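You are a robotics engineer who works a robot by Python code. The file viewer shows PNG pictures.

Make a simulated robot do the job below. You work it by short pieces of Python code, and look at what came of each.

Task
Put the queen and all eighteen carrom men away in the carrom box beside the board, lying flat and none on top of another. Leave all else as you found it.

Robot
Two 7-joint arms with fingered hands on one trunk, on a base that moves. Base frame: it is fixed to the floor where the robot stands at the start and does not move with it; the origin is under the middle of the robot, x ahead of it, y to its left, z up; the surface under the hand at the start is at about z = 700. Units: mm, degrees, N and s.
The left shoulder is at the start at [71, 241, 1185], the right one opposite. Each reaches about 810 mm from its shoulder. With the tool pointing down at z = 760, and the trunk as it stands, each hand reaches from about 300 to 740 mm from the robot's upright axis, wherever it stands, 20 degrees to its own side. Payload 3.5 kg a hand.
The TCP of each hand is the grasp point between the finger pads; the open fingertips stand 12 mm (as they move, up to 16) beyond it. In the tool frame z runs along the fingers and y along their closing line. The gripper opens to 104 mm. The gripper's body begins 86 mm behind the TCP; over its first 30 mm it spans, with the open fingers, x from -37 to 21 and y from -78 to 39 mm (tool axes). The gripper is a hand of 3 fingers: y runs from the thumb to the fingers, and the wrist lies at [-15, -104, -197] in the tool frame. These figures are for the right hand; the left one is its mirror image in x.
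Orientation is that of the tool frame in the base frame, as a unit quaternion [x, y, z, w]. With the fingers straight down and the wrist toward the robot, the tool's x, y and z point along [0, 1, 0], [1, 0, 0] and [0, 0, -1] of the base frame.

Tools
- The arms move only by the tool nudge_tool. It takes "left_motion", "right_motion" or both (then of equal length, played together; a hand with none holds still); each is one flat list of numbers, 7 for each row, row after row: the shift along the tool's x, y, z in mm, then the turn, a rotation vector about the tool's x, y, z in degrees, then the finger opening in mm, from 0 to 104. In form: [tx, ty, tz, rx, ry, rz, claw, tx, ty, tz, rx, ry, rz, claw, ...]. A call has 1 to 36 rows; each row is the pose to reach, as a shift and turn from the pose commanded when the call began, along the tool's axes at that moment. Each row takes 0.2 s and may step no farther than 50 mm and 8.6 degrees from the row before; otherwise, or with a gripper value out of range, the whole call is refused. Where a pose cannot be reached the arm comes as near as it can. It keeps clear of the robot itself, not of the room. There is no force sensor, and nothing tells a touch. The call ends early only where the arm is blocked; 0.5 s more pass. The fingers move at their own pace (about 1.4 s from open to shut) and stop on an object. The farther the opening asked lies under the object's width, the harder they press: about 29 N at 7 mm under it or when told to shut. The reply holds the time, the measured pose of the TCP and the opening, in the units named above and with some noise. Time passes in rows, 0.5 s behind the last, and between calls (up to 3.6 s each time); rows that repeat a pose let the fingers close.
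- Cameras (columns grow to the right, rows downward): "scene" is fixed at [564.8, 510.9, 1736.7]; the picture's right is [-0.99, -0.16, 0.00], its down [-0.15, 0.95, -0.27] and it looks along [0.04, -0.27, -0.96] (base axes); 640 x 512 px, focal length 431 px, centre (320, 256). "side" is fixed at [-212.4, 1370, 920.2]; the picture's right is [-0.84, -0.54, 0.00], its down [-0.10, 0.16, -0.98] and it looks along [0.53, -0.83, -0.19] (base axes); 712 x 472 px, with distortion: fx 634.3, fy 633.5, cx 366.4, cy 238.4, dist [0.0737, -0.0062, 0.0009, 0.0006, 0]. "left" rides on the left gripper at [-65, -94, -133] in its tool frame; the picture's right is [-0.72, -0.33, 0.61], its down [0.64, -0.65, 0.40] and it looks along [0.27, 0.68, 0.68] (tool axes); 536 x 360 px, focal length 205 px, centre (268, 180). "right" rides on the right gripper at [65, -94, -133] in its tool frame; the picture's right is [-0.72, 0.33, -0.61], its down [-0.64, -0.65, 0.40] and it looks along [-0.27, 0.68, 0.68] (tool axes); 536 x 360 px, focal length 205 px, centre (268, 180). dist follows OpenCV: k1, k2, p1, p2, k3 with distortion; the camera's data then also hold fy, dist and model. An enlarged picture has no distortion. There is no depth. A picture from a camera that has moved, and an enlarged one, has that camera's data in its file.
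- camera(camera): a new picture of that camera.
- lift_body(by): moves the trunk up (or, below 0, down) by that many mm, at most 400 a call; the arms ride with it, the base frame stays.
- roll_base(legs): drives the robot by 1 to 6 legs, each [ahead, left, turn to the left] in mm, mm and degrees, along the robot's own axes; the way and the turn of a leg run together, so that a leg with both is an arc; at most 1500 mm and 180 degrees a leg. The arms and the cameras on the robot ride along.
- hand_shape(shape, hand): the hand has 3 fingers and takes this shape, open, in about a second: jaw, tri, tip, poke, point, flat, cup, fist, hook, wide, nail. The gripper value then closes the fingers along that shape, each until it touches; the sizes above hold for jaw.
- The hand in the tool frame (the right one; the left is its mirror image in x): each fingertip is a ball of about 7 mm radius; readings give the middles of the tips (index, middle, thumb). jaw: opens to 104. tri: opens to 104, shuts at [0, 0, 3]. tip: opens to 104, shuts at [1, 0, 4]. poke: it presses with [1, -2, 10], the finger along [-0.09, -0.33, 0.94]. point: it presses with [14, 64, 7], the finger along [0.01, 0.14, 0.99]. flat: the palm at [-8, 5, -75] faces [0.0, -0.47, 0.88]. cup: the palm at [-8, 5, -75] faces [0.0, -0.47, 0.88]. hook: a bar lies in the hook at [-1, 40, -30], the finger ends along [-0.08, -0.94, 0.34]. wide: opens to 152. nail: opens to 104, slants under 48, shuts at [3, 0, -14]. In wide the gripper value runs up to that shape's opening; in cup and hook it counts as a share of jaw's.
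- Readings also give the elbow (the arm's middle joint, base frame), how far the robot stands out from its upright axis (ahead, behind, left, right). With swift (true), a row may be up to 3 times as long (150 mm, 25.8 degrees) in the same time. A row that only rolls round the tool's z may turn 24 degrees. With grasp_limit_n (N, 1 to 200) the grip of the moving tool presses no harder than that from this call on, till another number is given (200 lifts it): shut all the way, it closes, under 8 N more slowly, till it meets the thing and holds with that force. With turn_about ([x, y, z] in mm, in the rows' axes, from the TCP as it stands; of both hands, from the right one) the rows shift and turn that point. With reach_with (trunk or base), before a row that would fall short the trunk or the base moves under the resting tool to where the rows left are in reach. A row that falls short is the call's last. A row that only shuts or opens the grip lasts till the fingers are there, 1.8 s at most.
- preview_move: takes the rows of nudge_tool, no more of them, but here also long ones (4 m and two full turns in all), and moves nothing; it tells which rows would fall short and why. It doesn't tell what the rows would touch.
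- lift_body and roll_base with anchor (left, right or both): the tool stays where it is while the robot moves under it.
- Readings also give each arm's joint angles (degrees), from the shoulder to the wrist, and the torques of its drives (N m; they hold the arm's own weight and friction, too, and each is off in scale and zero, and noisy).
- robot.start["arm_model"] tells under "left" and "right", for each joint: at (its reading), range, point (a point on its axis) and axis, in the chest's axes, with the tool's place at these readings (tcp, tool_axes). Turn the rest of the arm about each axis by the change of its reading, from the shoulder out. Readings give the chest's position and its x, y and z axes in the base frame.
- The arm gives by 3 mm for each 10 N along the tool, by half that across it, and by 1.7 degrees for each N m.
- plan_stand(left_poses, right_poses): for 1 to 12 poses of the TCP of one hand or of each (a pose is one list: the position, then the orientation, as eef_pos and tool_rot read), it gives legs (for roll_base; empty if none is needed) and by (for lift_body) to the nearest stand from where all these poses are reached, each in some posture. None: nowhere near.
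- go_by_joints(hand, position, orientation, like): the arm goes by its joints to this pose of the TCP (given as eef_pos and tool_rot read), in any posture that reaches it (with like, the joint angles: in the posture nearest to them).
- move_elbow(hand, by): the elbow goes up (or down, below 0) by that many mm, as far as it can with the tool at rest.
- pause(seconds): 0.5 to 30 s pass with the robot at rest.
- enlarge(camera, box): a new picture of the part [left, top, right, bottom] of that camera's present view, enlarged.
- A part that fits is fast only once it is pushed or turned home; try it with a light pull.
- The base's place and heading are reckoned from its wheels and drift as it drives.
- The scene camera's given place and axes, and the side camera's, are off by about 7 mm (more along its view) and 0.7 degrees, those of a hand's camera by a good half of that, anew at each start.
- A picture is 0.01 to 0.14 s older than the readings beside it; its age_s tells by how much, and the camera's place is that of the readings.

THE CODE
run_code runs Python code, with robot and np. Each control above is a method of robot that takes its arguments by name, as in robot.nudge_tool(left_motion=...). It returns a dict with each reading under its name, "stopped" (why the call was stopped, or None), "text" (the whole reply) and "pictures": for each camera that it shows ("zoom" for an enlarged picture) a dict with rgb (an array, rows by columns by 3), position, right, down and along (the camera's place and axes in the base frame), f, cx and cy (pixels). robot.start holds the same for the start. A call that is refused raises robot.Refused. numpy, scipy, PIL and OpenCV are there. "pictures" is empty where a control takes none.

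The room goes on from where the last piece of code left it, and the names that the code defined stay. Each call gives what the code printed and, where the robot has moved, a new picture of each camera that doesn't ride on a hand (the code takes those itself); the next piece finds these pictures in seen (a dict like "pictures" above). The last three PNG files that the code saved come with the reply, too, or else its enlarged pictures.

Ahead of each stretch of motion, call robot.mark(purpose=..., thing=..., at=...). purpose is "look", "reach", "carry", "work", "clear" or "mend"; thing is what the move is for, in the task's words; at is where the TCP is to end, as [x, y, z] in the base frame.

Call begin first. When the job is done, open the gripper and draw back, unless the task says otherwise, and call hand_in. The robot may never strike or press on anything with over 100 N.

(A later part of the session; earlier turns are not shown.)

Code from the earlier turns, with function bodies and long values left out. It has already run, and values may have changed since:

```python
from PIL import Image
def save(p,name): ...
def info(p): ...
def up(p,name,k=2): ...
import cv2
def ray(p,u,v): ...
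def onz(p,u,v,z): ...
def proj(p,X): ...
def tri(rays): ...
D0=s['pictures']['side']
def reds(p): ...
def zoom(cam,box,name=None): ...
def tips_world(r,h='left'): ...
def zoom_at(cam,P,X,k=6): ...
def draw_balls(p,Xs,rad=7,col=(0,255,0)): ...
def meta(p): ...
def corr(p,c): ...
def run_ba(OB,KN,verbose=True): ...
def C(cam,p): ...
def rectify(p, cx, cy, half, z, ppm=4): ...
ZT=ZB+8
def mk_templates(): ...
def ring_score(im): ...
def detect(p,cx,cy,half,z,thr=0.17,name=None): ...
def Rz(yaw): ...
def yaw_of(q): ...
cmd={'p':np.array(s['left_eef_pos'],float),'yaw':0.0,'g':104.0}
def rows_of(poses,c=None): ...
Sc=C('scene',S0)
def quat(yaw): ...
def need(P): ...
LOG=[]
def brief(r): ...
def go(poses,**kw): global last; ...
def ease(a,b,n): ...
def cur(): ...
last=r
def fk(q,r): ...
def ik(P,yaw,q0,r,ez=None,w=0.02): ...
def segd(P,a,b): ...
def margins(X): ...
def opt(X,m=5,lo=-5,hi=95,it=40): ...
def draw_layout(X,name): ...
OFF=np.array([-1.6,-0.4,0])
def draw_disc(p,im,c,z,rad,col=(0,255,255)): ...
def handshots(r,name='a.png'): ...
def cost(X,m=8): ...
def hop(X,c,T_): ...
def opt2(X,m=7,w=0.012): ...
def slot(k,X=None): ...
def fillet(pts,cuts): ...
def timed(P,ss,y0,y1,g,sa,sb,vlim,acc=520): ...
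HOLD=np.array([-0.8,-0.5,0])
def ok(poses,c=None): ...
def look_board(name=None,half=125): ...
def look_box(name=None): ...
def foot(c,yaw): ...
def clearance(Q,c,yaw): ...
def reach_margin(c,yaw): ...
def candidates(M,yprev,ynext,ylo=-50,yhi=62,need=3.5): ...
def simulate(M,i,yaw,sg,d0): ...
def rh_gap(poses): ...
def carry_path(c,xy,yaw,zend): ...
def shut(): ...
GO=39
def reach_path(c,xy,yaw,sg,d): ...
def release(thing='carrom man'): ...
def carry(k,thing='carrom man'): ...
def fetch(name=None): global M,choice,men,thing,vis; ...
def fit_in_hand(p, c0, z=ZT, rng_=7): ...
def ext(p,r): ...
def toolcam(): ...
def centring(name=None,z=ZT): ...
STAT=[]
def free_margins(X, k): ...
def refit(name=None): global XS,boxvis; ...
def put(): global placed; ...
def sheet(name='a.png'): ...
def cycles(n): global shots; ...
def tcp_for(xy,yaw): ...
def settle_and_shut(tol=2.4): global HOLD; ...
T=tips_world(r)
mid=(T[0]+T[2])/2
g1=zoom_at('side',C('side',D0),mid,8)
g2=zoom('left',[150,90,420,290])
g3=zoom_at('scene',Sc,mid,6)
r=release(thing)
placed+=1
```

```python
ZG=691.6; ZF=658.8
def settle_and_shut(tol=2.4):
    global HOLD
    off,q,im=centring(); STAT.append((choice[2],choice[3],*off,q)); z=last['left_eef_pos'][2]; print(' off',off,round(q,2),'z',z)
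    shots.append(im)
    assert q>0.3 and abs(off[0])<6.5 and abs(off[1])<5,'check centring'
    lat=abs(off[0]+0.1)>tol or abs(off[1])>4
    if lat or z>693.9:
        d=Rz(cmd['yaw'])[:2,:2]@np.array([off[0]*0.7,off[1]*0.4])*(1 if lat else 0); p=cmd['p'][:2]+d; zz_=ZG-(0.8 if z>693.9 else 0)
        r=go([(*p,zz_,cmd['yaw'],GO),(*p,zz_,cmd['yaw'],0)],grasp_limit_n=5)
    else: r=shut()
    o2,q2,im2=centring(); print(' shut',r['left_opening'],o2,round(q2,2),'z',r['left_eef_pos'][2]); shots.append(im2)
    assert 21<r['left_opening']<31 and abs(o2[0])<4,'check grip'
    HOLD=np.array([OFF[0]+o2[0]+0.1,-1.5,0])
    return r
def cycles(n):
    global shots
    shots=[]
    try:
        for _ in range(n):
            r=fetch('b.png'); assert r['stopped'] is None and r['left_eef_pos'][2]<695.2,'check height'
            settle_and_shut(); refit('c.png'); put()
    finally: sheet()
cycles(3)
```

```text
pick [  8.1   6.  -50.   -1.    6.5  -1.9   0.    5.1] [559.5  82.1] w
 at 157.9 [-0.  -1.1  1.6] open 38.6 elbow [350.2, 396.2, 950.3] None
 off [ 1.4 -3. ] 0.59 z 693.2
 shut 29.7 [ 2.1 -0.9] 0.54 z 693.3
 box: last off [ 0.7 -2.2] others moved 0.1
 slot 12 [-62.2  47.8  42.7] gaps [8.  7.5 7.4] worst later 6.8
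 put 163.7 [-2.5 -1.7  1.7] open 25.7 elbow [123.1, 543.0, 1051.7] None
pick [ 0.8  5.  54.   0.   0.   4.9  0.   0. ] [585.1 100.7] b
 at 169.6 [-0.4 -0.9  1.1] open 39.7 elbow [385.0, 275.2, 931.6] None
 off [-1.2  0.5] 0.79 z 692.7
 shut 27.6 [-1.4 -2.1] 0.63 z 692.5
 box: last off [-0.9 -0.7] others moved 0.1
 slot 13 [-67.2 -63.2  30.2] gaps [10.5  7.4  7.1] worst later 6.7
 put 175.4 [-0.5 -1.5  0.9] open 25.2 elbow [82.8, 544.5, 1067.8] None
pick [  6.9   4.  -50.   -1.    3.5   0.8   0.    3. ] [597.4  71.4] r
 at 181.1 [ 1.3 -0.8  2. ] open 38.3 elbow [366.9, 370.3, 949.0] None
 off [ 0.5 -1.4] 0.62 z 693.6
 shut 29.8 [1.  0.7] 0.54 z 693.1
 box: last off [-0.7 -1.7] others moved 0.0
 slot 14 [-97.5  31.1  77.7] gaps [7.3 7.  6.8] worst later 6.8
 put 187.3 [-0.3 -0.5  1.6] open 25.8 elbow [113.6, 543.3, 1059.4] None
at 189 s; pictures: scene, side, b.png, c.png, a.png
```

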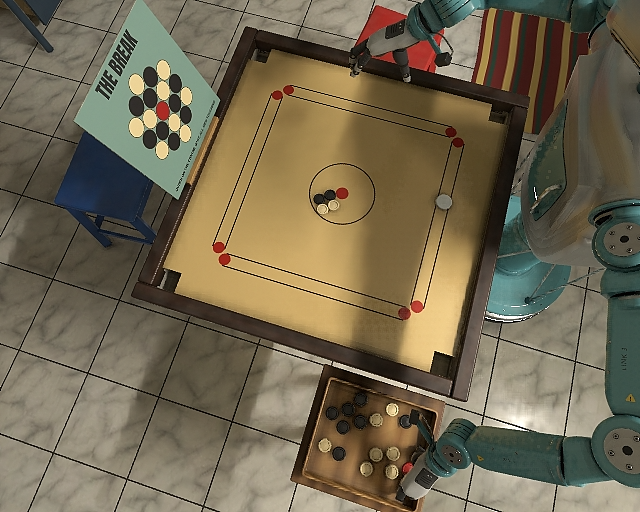

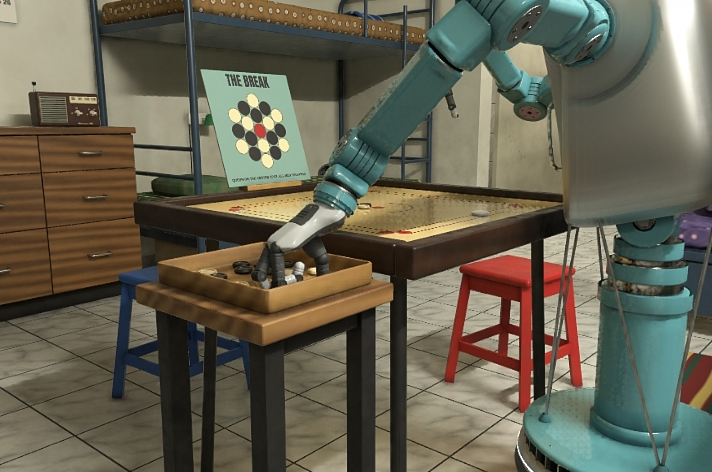

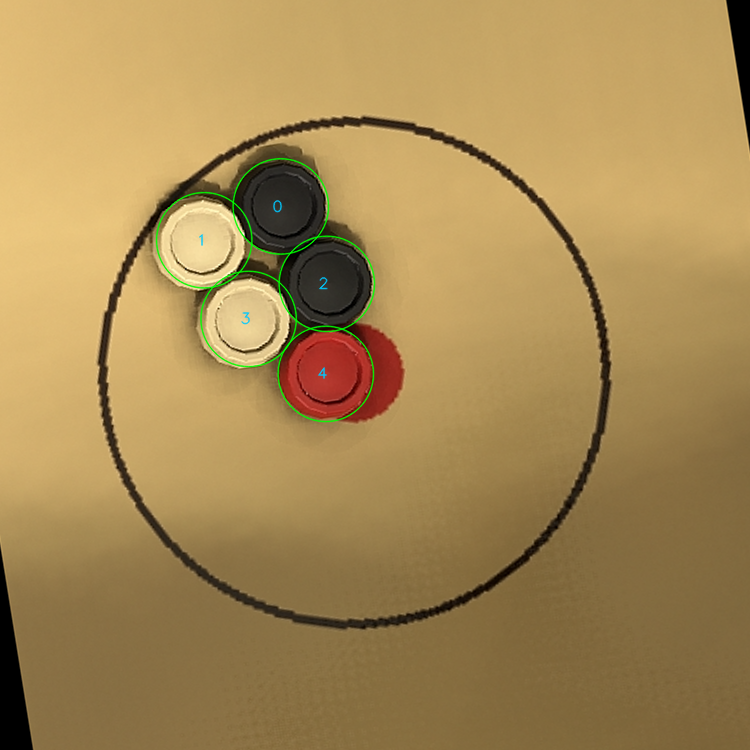

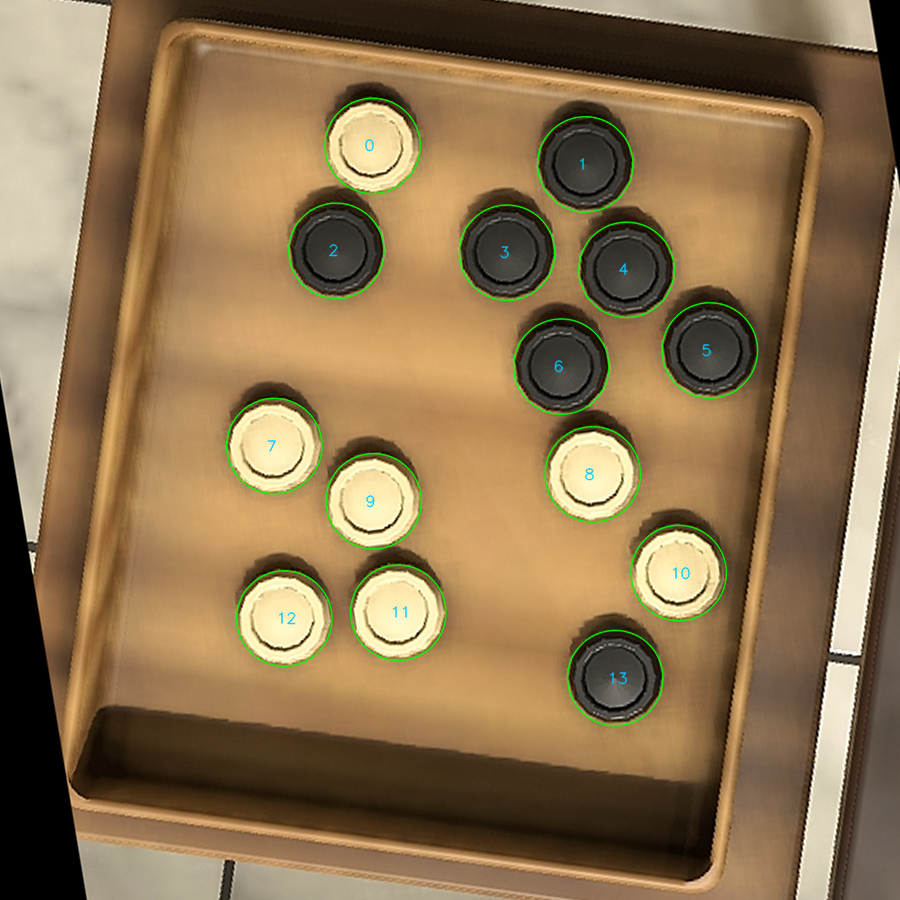

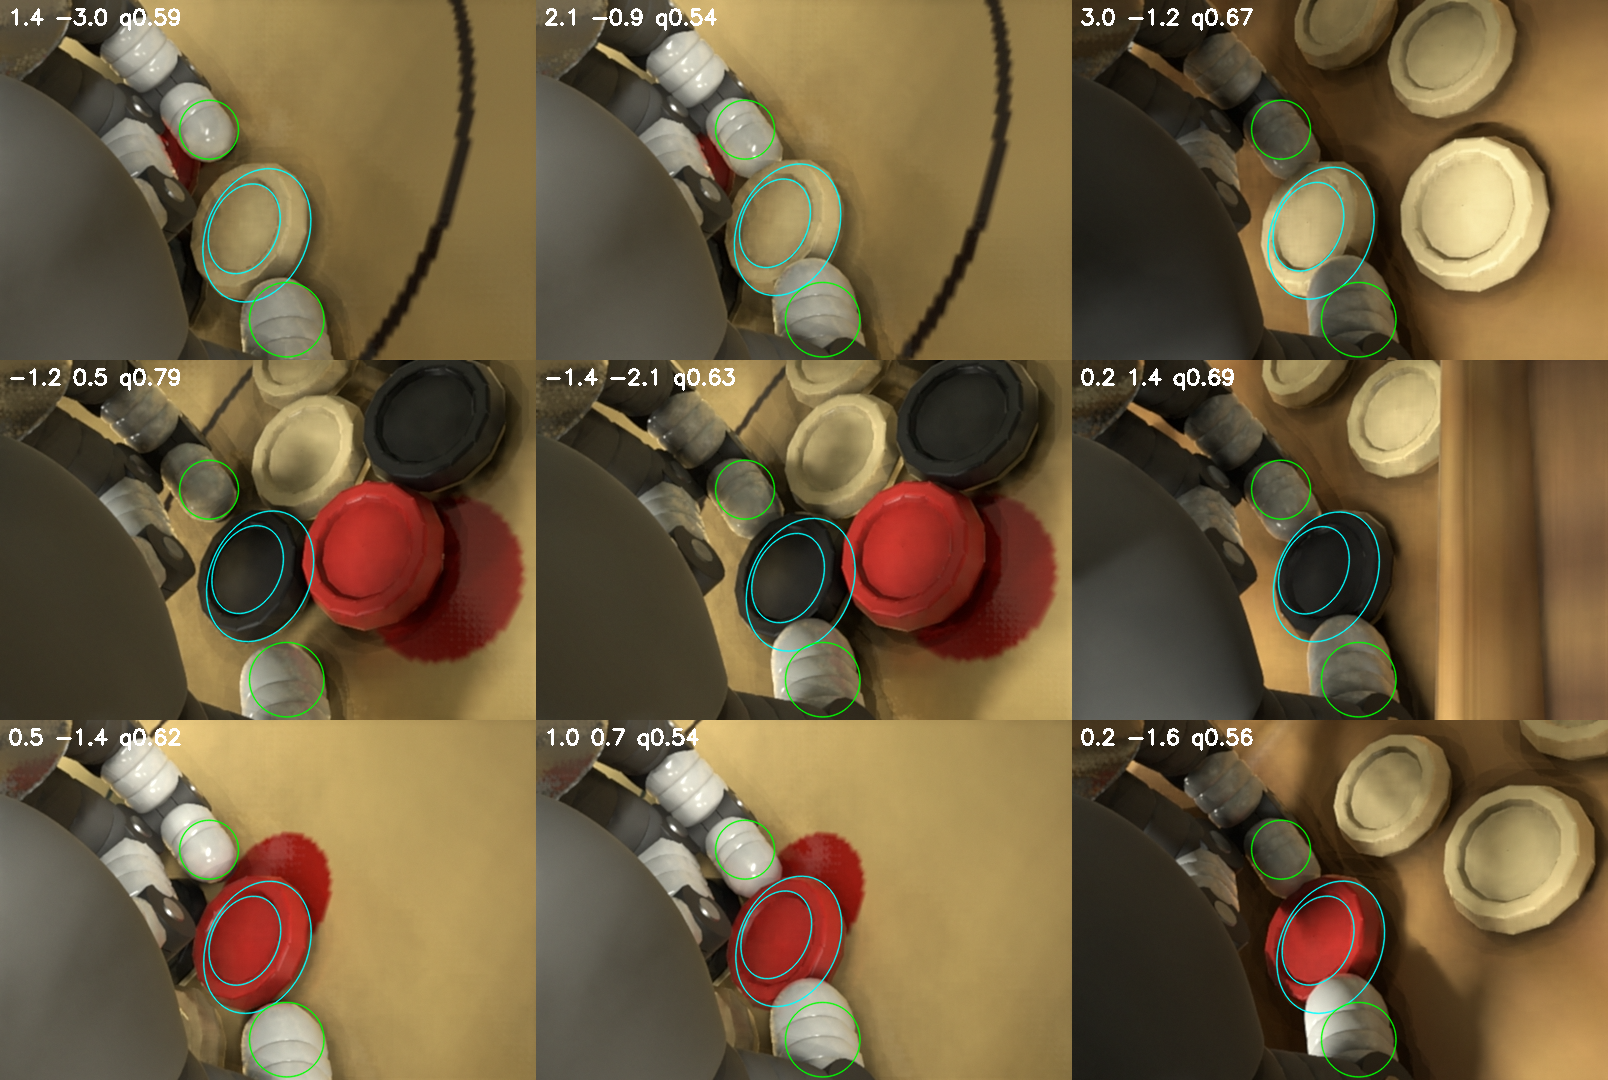

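```python
ZG=692.0
def look_board(name=None,half=125):
    p=zoom('scene',[282,144,402,240]); d,v=detect(C('scene',p),597,55,half,ZT,thr=0.33,name=name)
    return [m for m in d if m[2]!='r'],v
cycles(2)
```

```text
pick [  7.7   2.  -18.   -1.    3.5   0.3   0.5   2.9] [627.1  70.9] b
 at 193.7 [-0.4 -0.5  1.6] open 38.7 elbow [371.9, 339.7, 939.2] None
 off [1.4 0.5] 0.67 z 693.6
 shut 29.8 [1.6 1. ] 0.59 z 693.7
 box: last off [-0.6  1. ] others moved 0.0
 slot 15 [23.9 35.4 72.5] gaps [ 7.5  8.  11.9] worst later 7.2
 put 199.1 [0.8 0.4 1.7] open 25.5 elbow [185.2, 529.1, 1006.3] None
pick [-0.6  0.  34.   0.   0.   8.9  0.   0. ] [653.4  86.6] b
 at 205.1 [0.2 0.2 0.8] open 39.2 elbow [388.1, 262.2, 934.0] None
 off [-1.   0.5] 0.73 z 692.8
 shut 25.2 [-0.9 -2.8] 0.72 z 693.8
 box: last off [-1.7  0.2] others moved 0.1
 slot 16 [ 7.4 -3.8 22.2] gaps [ 7.9  7.7 62.3] worst later 7.3
 put 211.3 [ 0.3 -0.5  1.1] open 23.6 elbow [148.4, 540.1, 1032.4] None
at 213 s; pictures: scene, side, b.png, c.png, a.png
```

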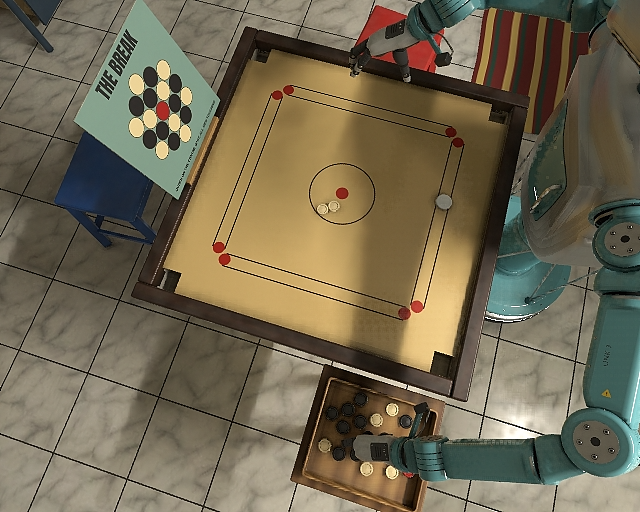

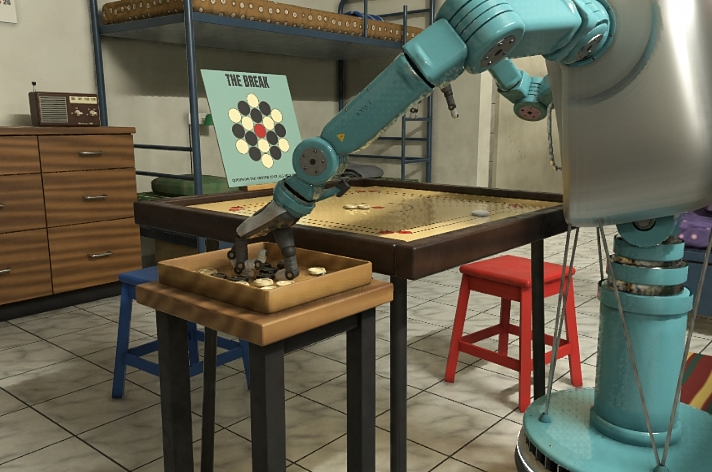

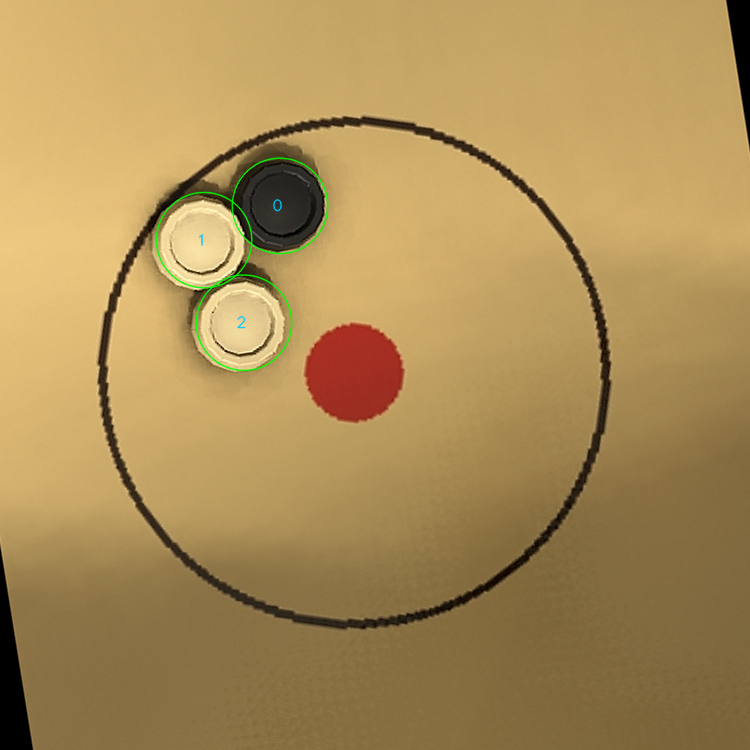

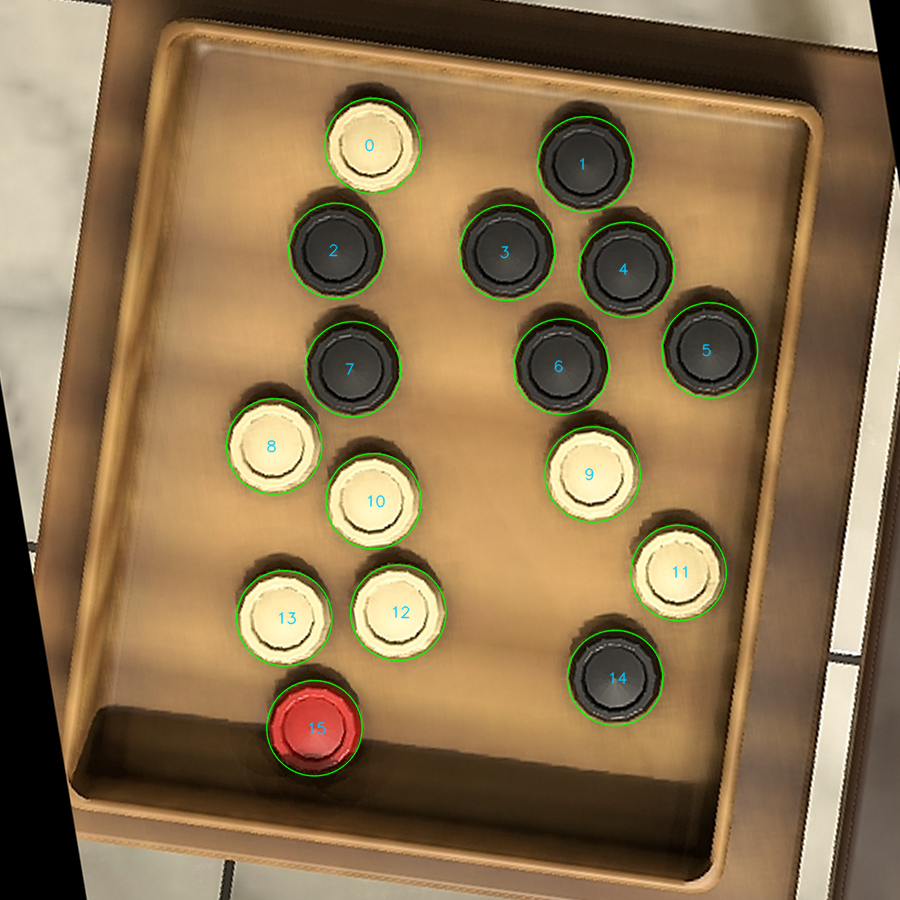

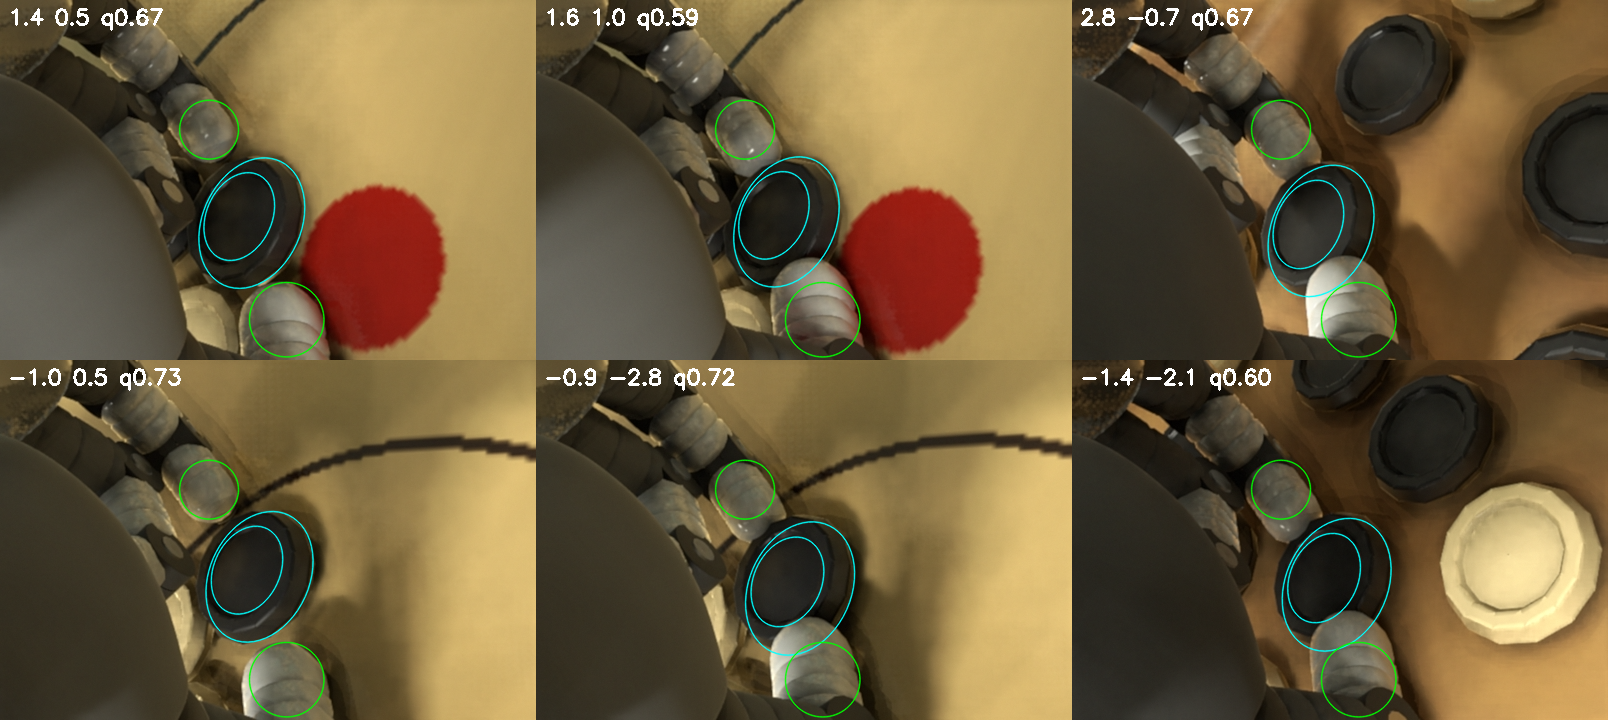

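```python
cycles(2)
```

```text
pick [  0.6   1.  -38.    0.    0.    7.3   0.    0. ] [614.8  98.7] w
 at 216.8 [-0.5 -1.6  1.8] open 37.9 elbow [357.7, 378.7, 948.1] None
 off [ 2.3 -1.6] 0.66 z 693.8
 shut 29.2 [ 0.  -0.7] 0.56 z 693.2
 box: last off [-0.4 -0.9] others moved 0.1
 slot 17 [-59.4 -28.    8.2] gaps [7.2 7.9 9.1] worst later 7.2
 put 222.4 [-1.1 -1.   0.4] open 24.4 elbow [100.3, 544.2, 1050.8] None
pick [-1.1  0.   6.   0.   0.  99.   0.   0. ] [642.4 112.2] w
 at 228.3 [ 0.3 -1.5  1.5] open 39.6 elbow [369.3, 335.9, 929.7] None
 off [ 3.3 -0.9] 0.68 z 693.5
 shut 26.4 [-0.5 -0.7] 0.65 z 693.9
 box: last off [ 0.  -2.4] others moved 0.1
 slot 18 [-96.7 -39.4  77.3] gaps [7.8 9.6 7.9] worst later 7.8
 put 234.1 [-0.3 -0.5  0.5] open 24.7 elbow [105.6, 543.2, 1070.5] None
at 235 s; pictures: scene, side, b.png, c.png, a.png
```

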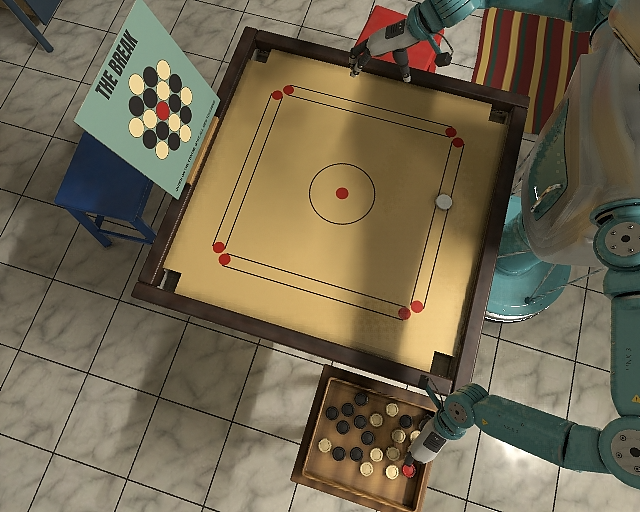

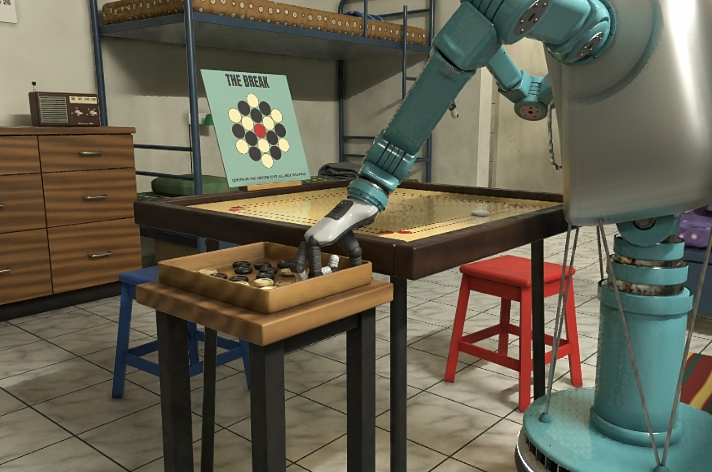

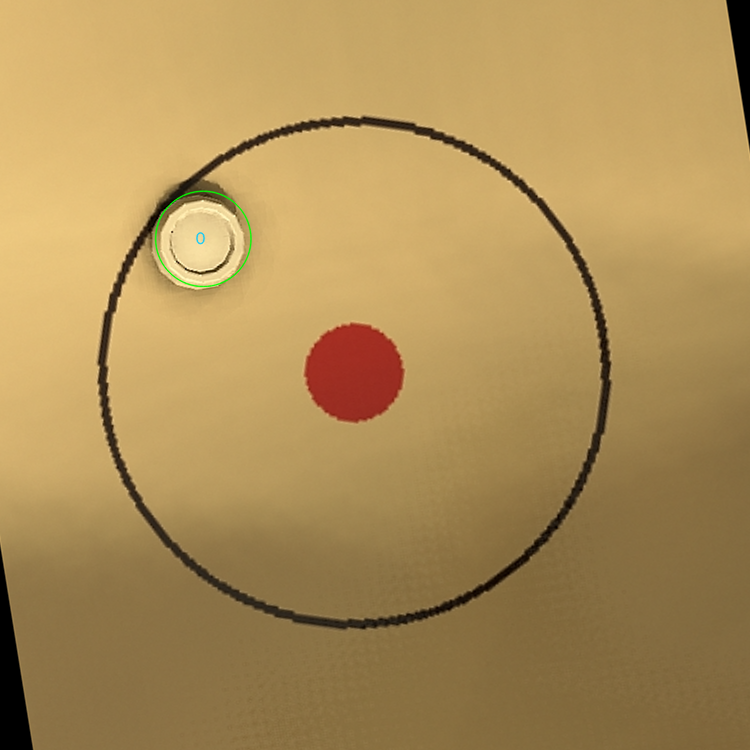

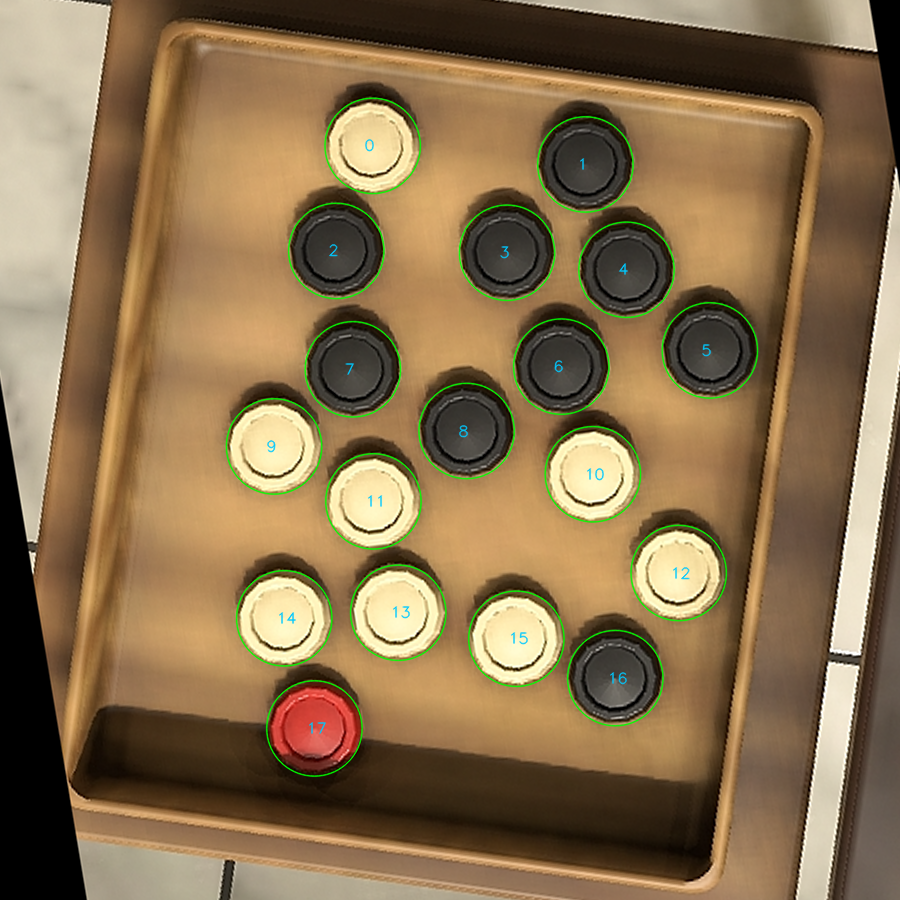

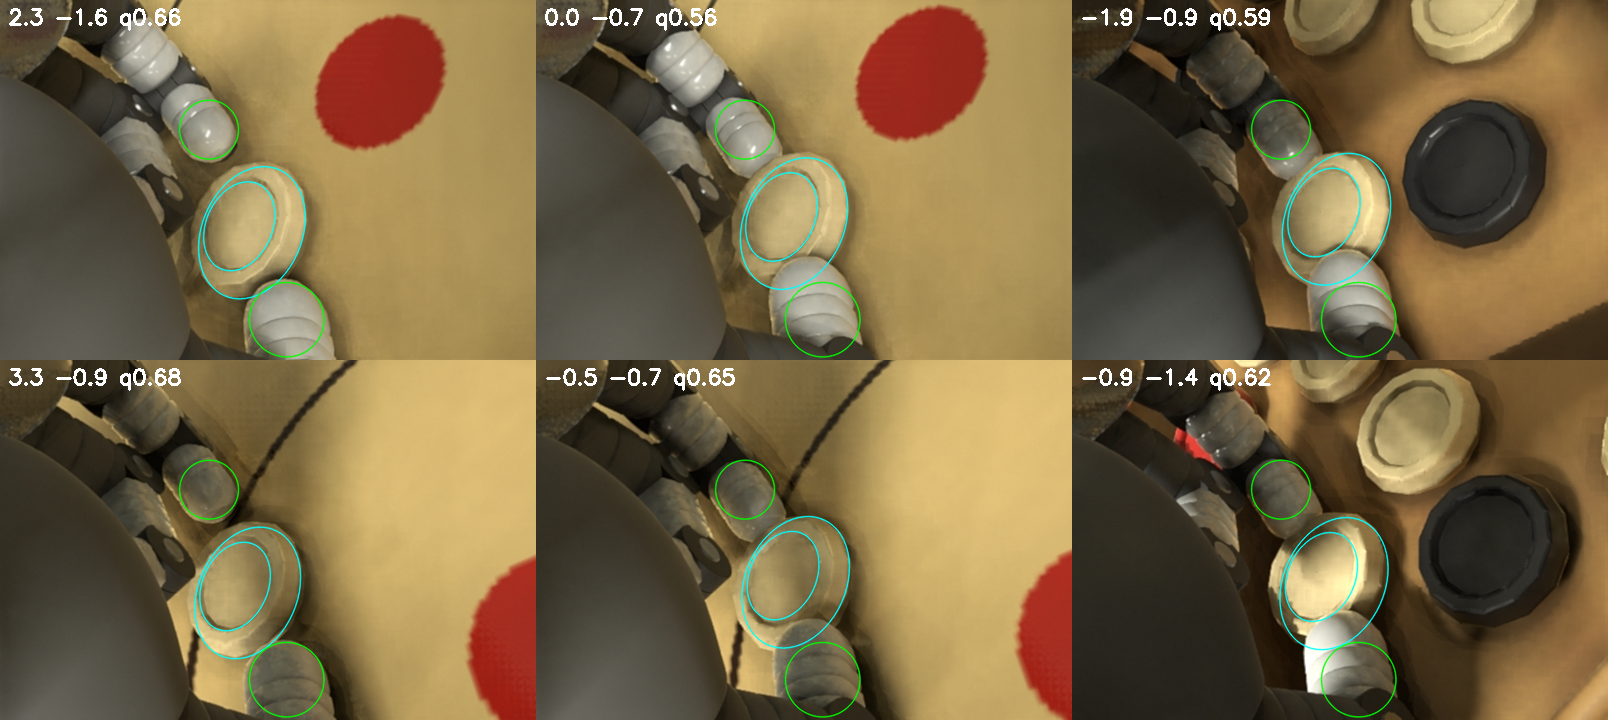

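```python
c=cur(); a=np.array(c[:3]); e=np.array([400,470,830.])
P,ss=fillet([a,[a[0],a[1],790],e],[(790-712,70)])
ps=timed(P,ss,c[3],45,GO,75,ss[-1],np.minimum(220,35+5*ss))
ps=[(x,y,z,yw,GO if z<745 else 104) for x,y,z,yw,_ in ps]; print(np.array(ps),ok(ps)[0])
robot.mark(purpose='clear',thing='carrom box',at=e.tolist())
r=go(ps); brief(r)
d,v=look_box('a.png'); Q=np.array([m[:2] for m in d]); print(len(d),{k:sum(m[2]==k for m in d) for k in 'wbr'},'min centre distance',(np.linalg.norm(Q[:,None]-Q[None],axis=2)+np.eye(len(Q))*999).min(),'min score',min(m[3] for m in d))
zoom('side',[150,230,390,330],'b.png')
p=zoom('scene',[423,185,463,217]); print('striker',onz(C('scene',p),p['rgb'].shape[1]/2,p['rgb'].shape[0]/2,708))
Lp=robot.camera(camera='left')['pictures']['left']; up(Lp,'c.png')
```

```text
[[341.7 617.4 669.1  69.5  39. ]
 [341.7 617.4 693.8  69.5  39. ]
 [342.2 616.1 733.   69.5  39. ]
 [347.  603.9 771.2  65.6 104. ]
 [357.9 576.3 798.3  60.1 104. ]
 [372.1 540.4 810.9  54.  104. ]
 [386.5 504.1 820.7  48.6 104. ]
 [396.4 479.  827.6  45.8 104. ]
 [400.  470.  830.   45.  104. ]] True
t 237.6 stop None pos [400.6, 470.3, 831.0] yaw 45.2 open 97.5 tips [[-0.9, 59.6, 2.5], [8.9, -3.6, -47.1], [0.6, -59.0, 1.0]] elbow [84.4, 538.8, 1110.2] chest [95.4, -0.2, 1068.0]
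19 {'w': 10, 'b': 8, 'r': 1} min centre distance 35.53276276069917 min score 0.4691067636013031
striker [340.5  42.3 708. ]
at 239 s; pictures: scene, side, a.png, b.png, c.png
```

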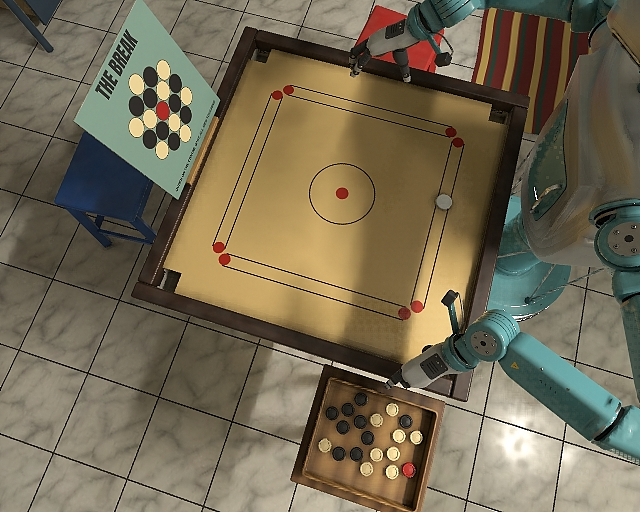

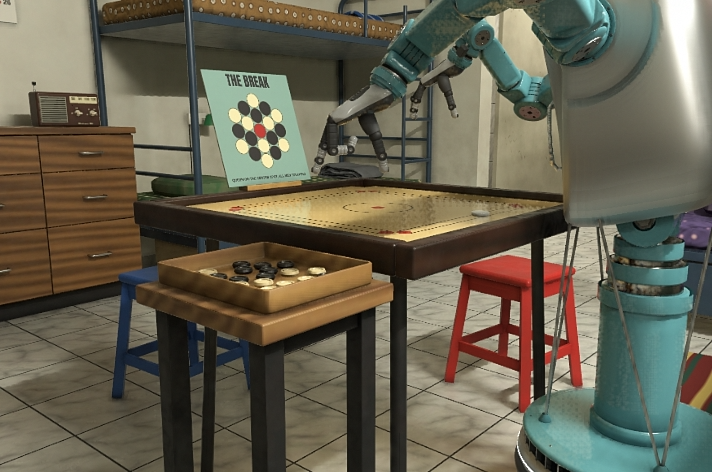

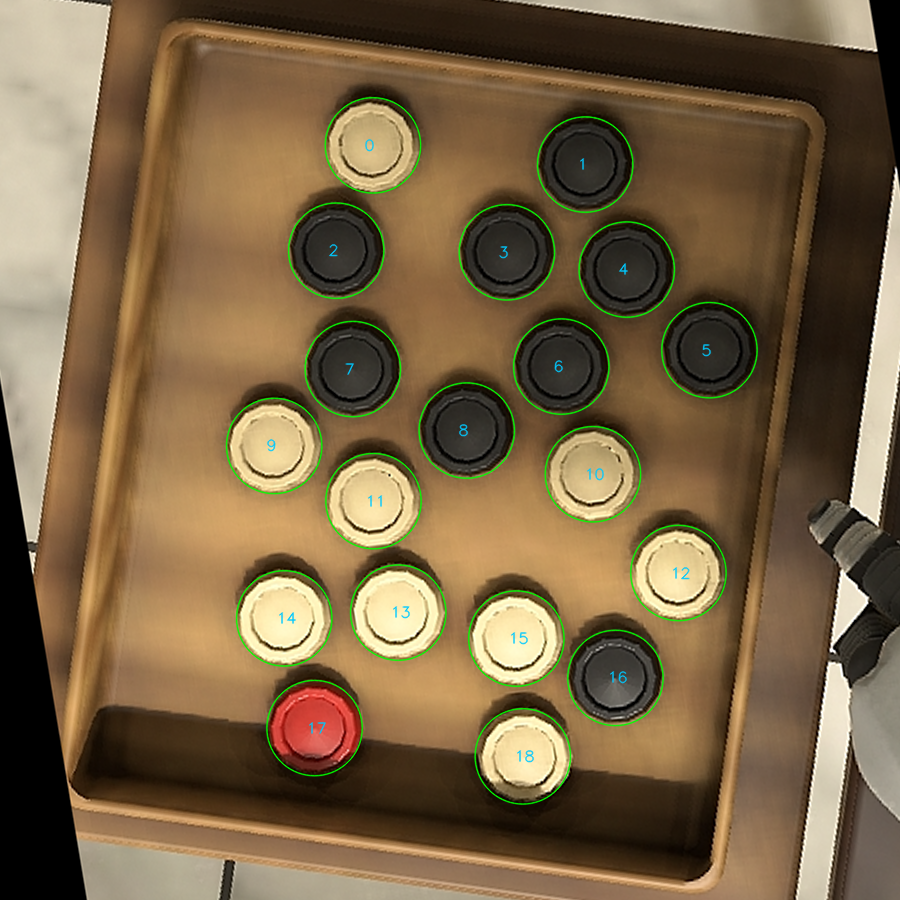

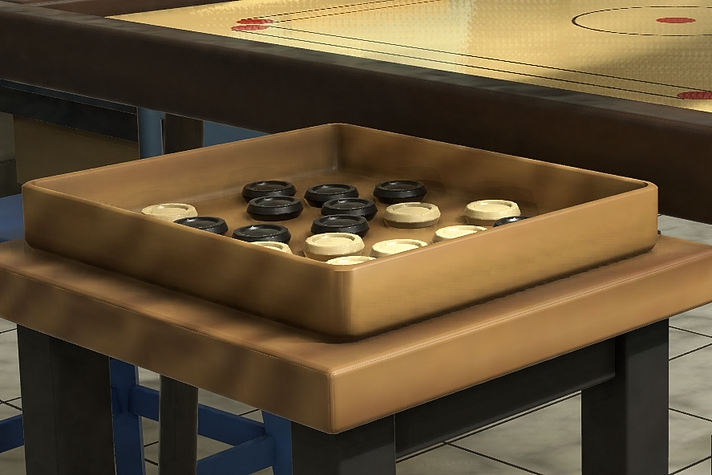

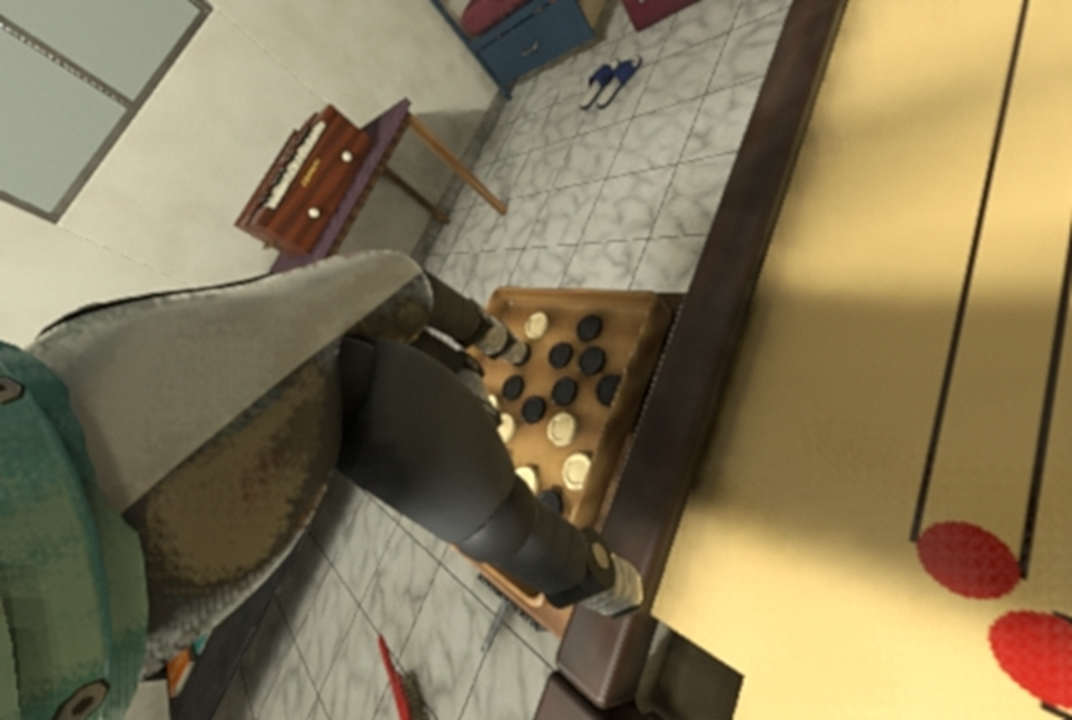

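Request:
hand_in()

```text
Handed in.
```

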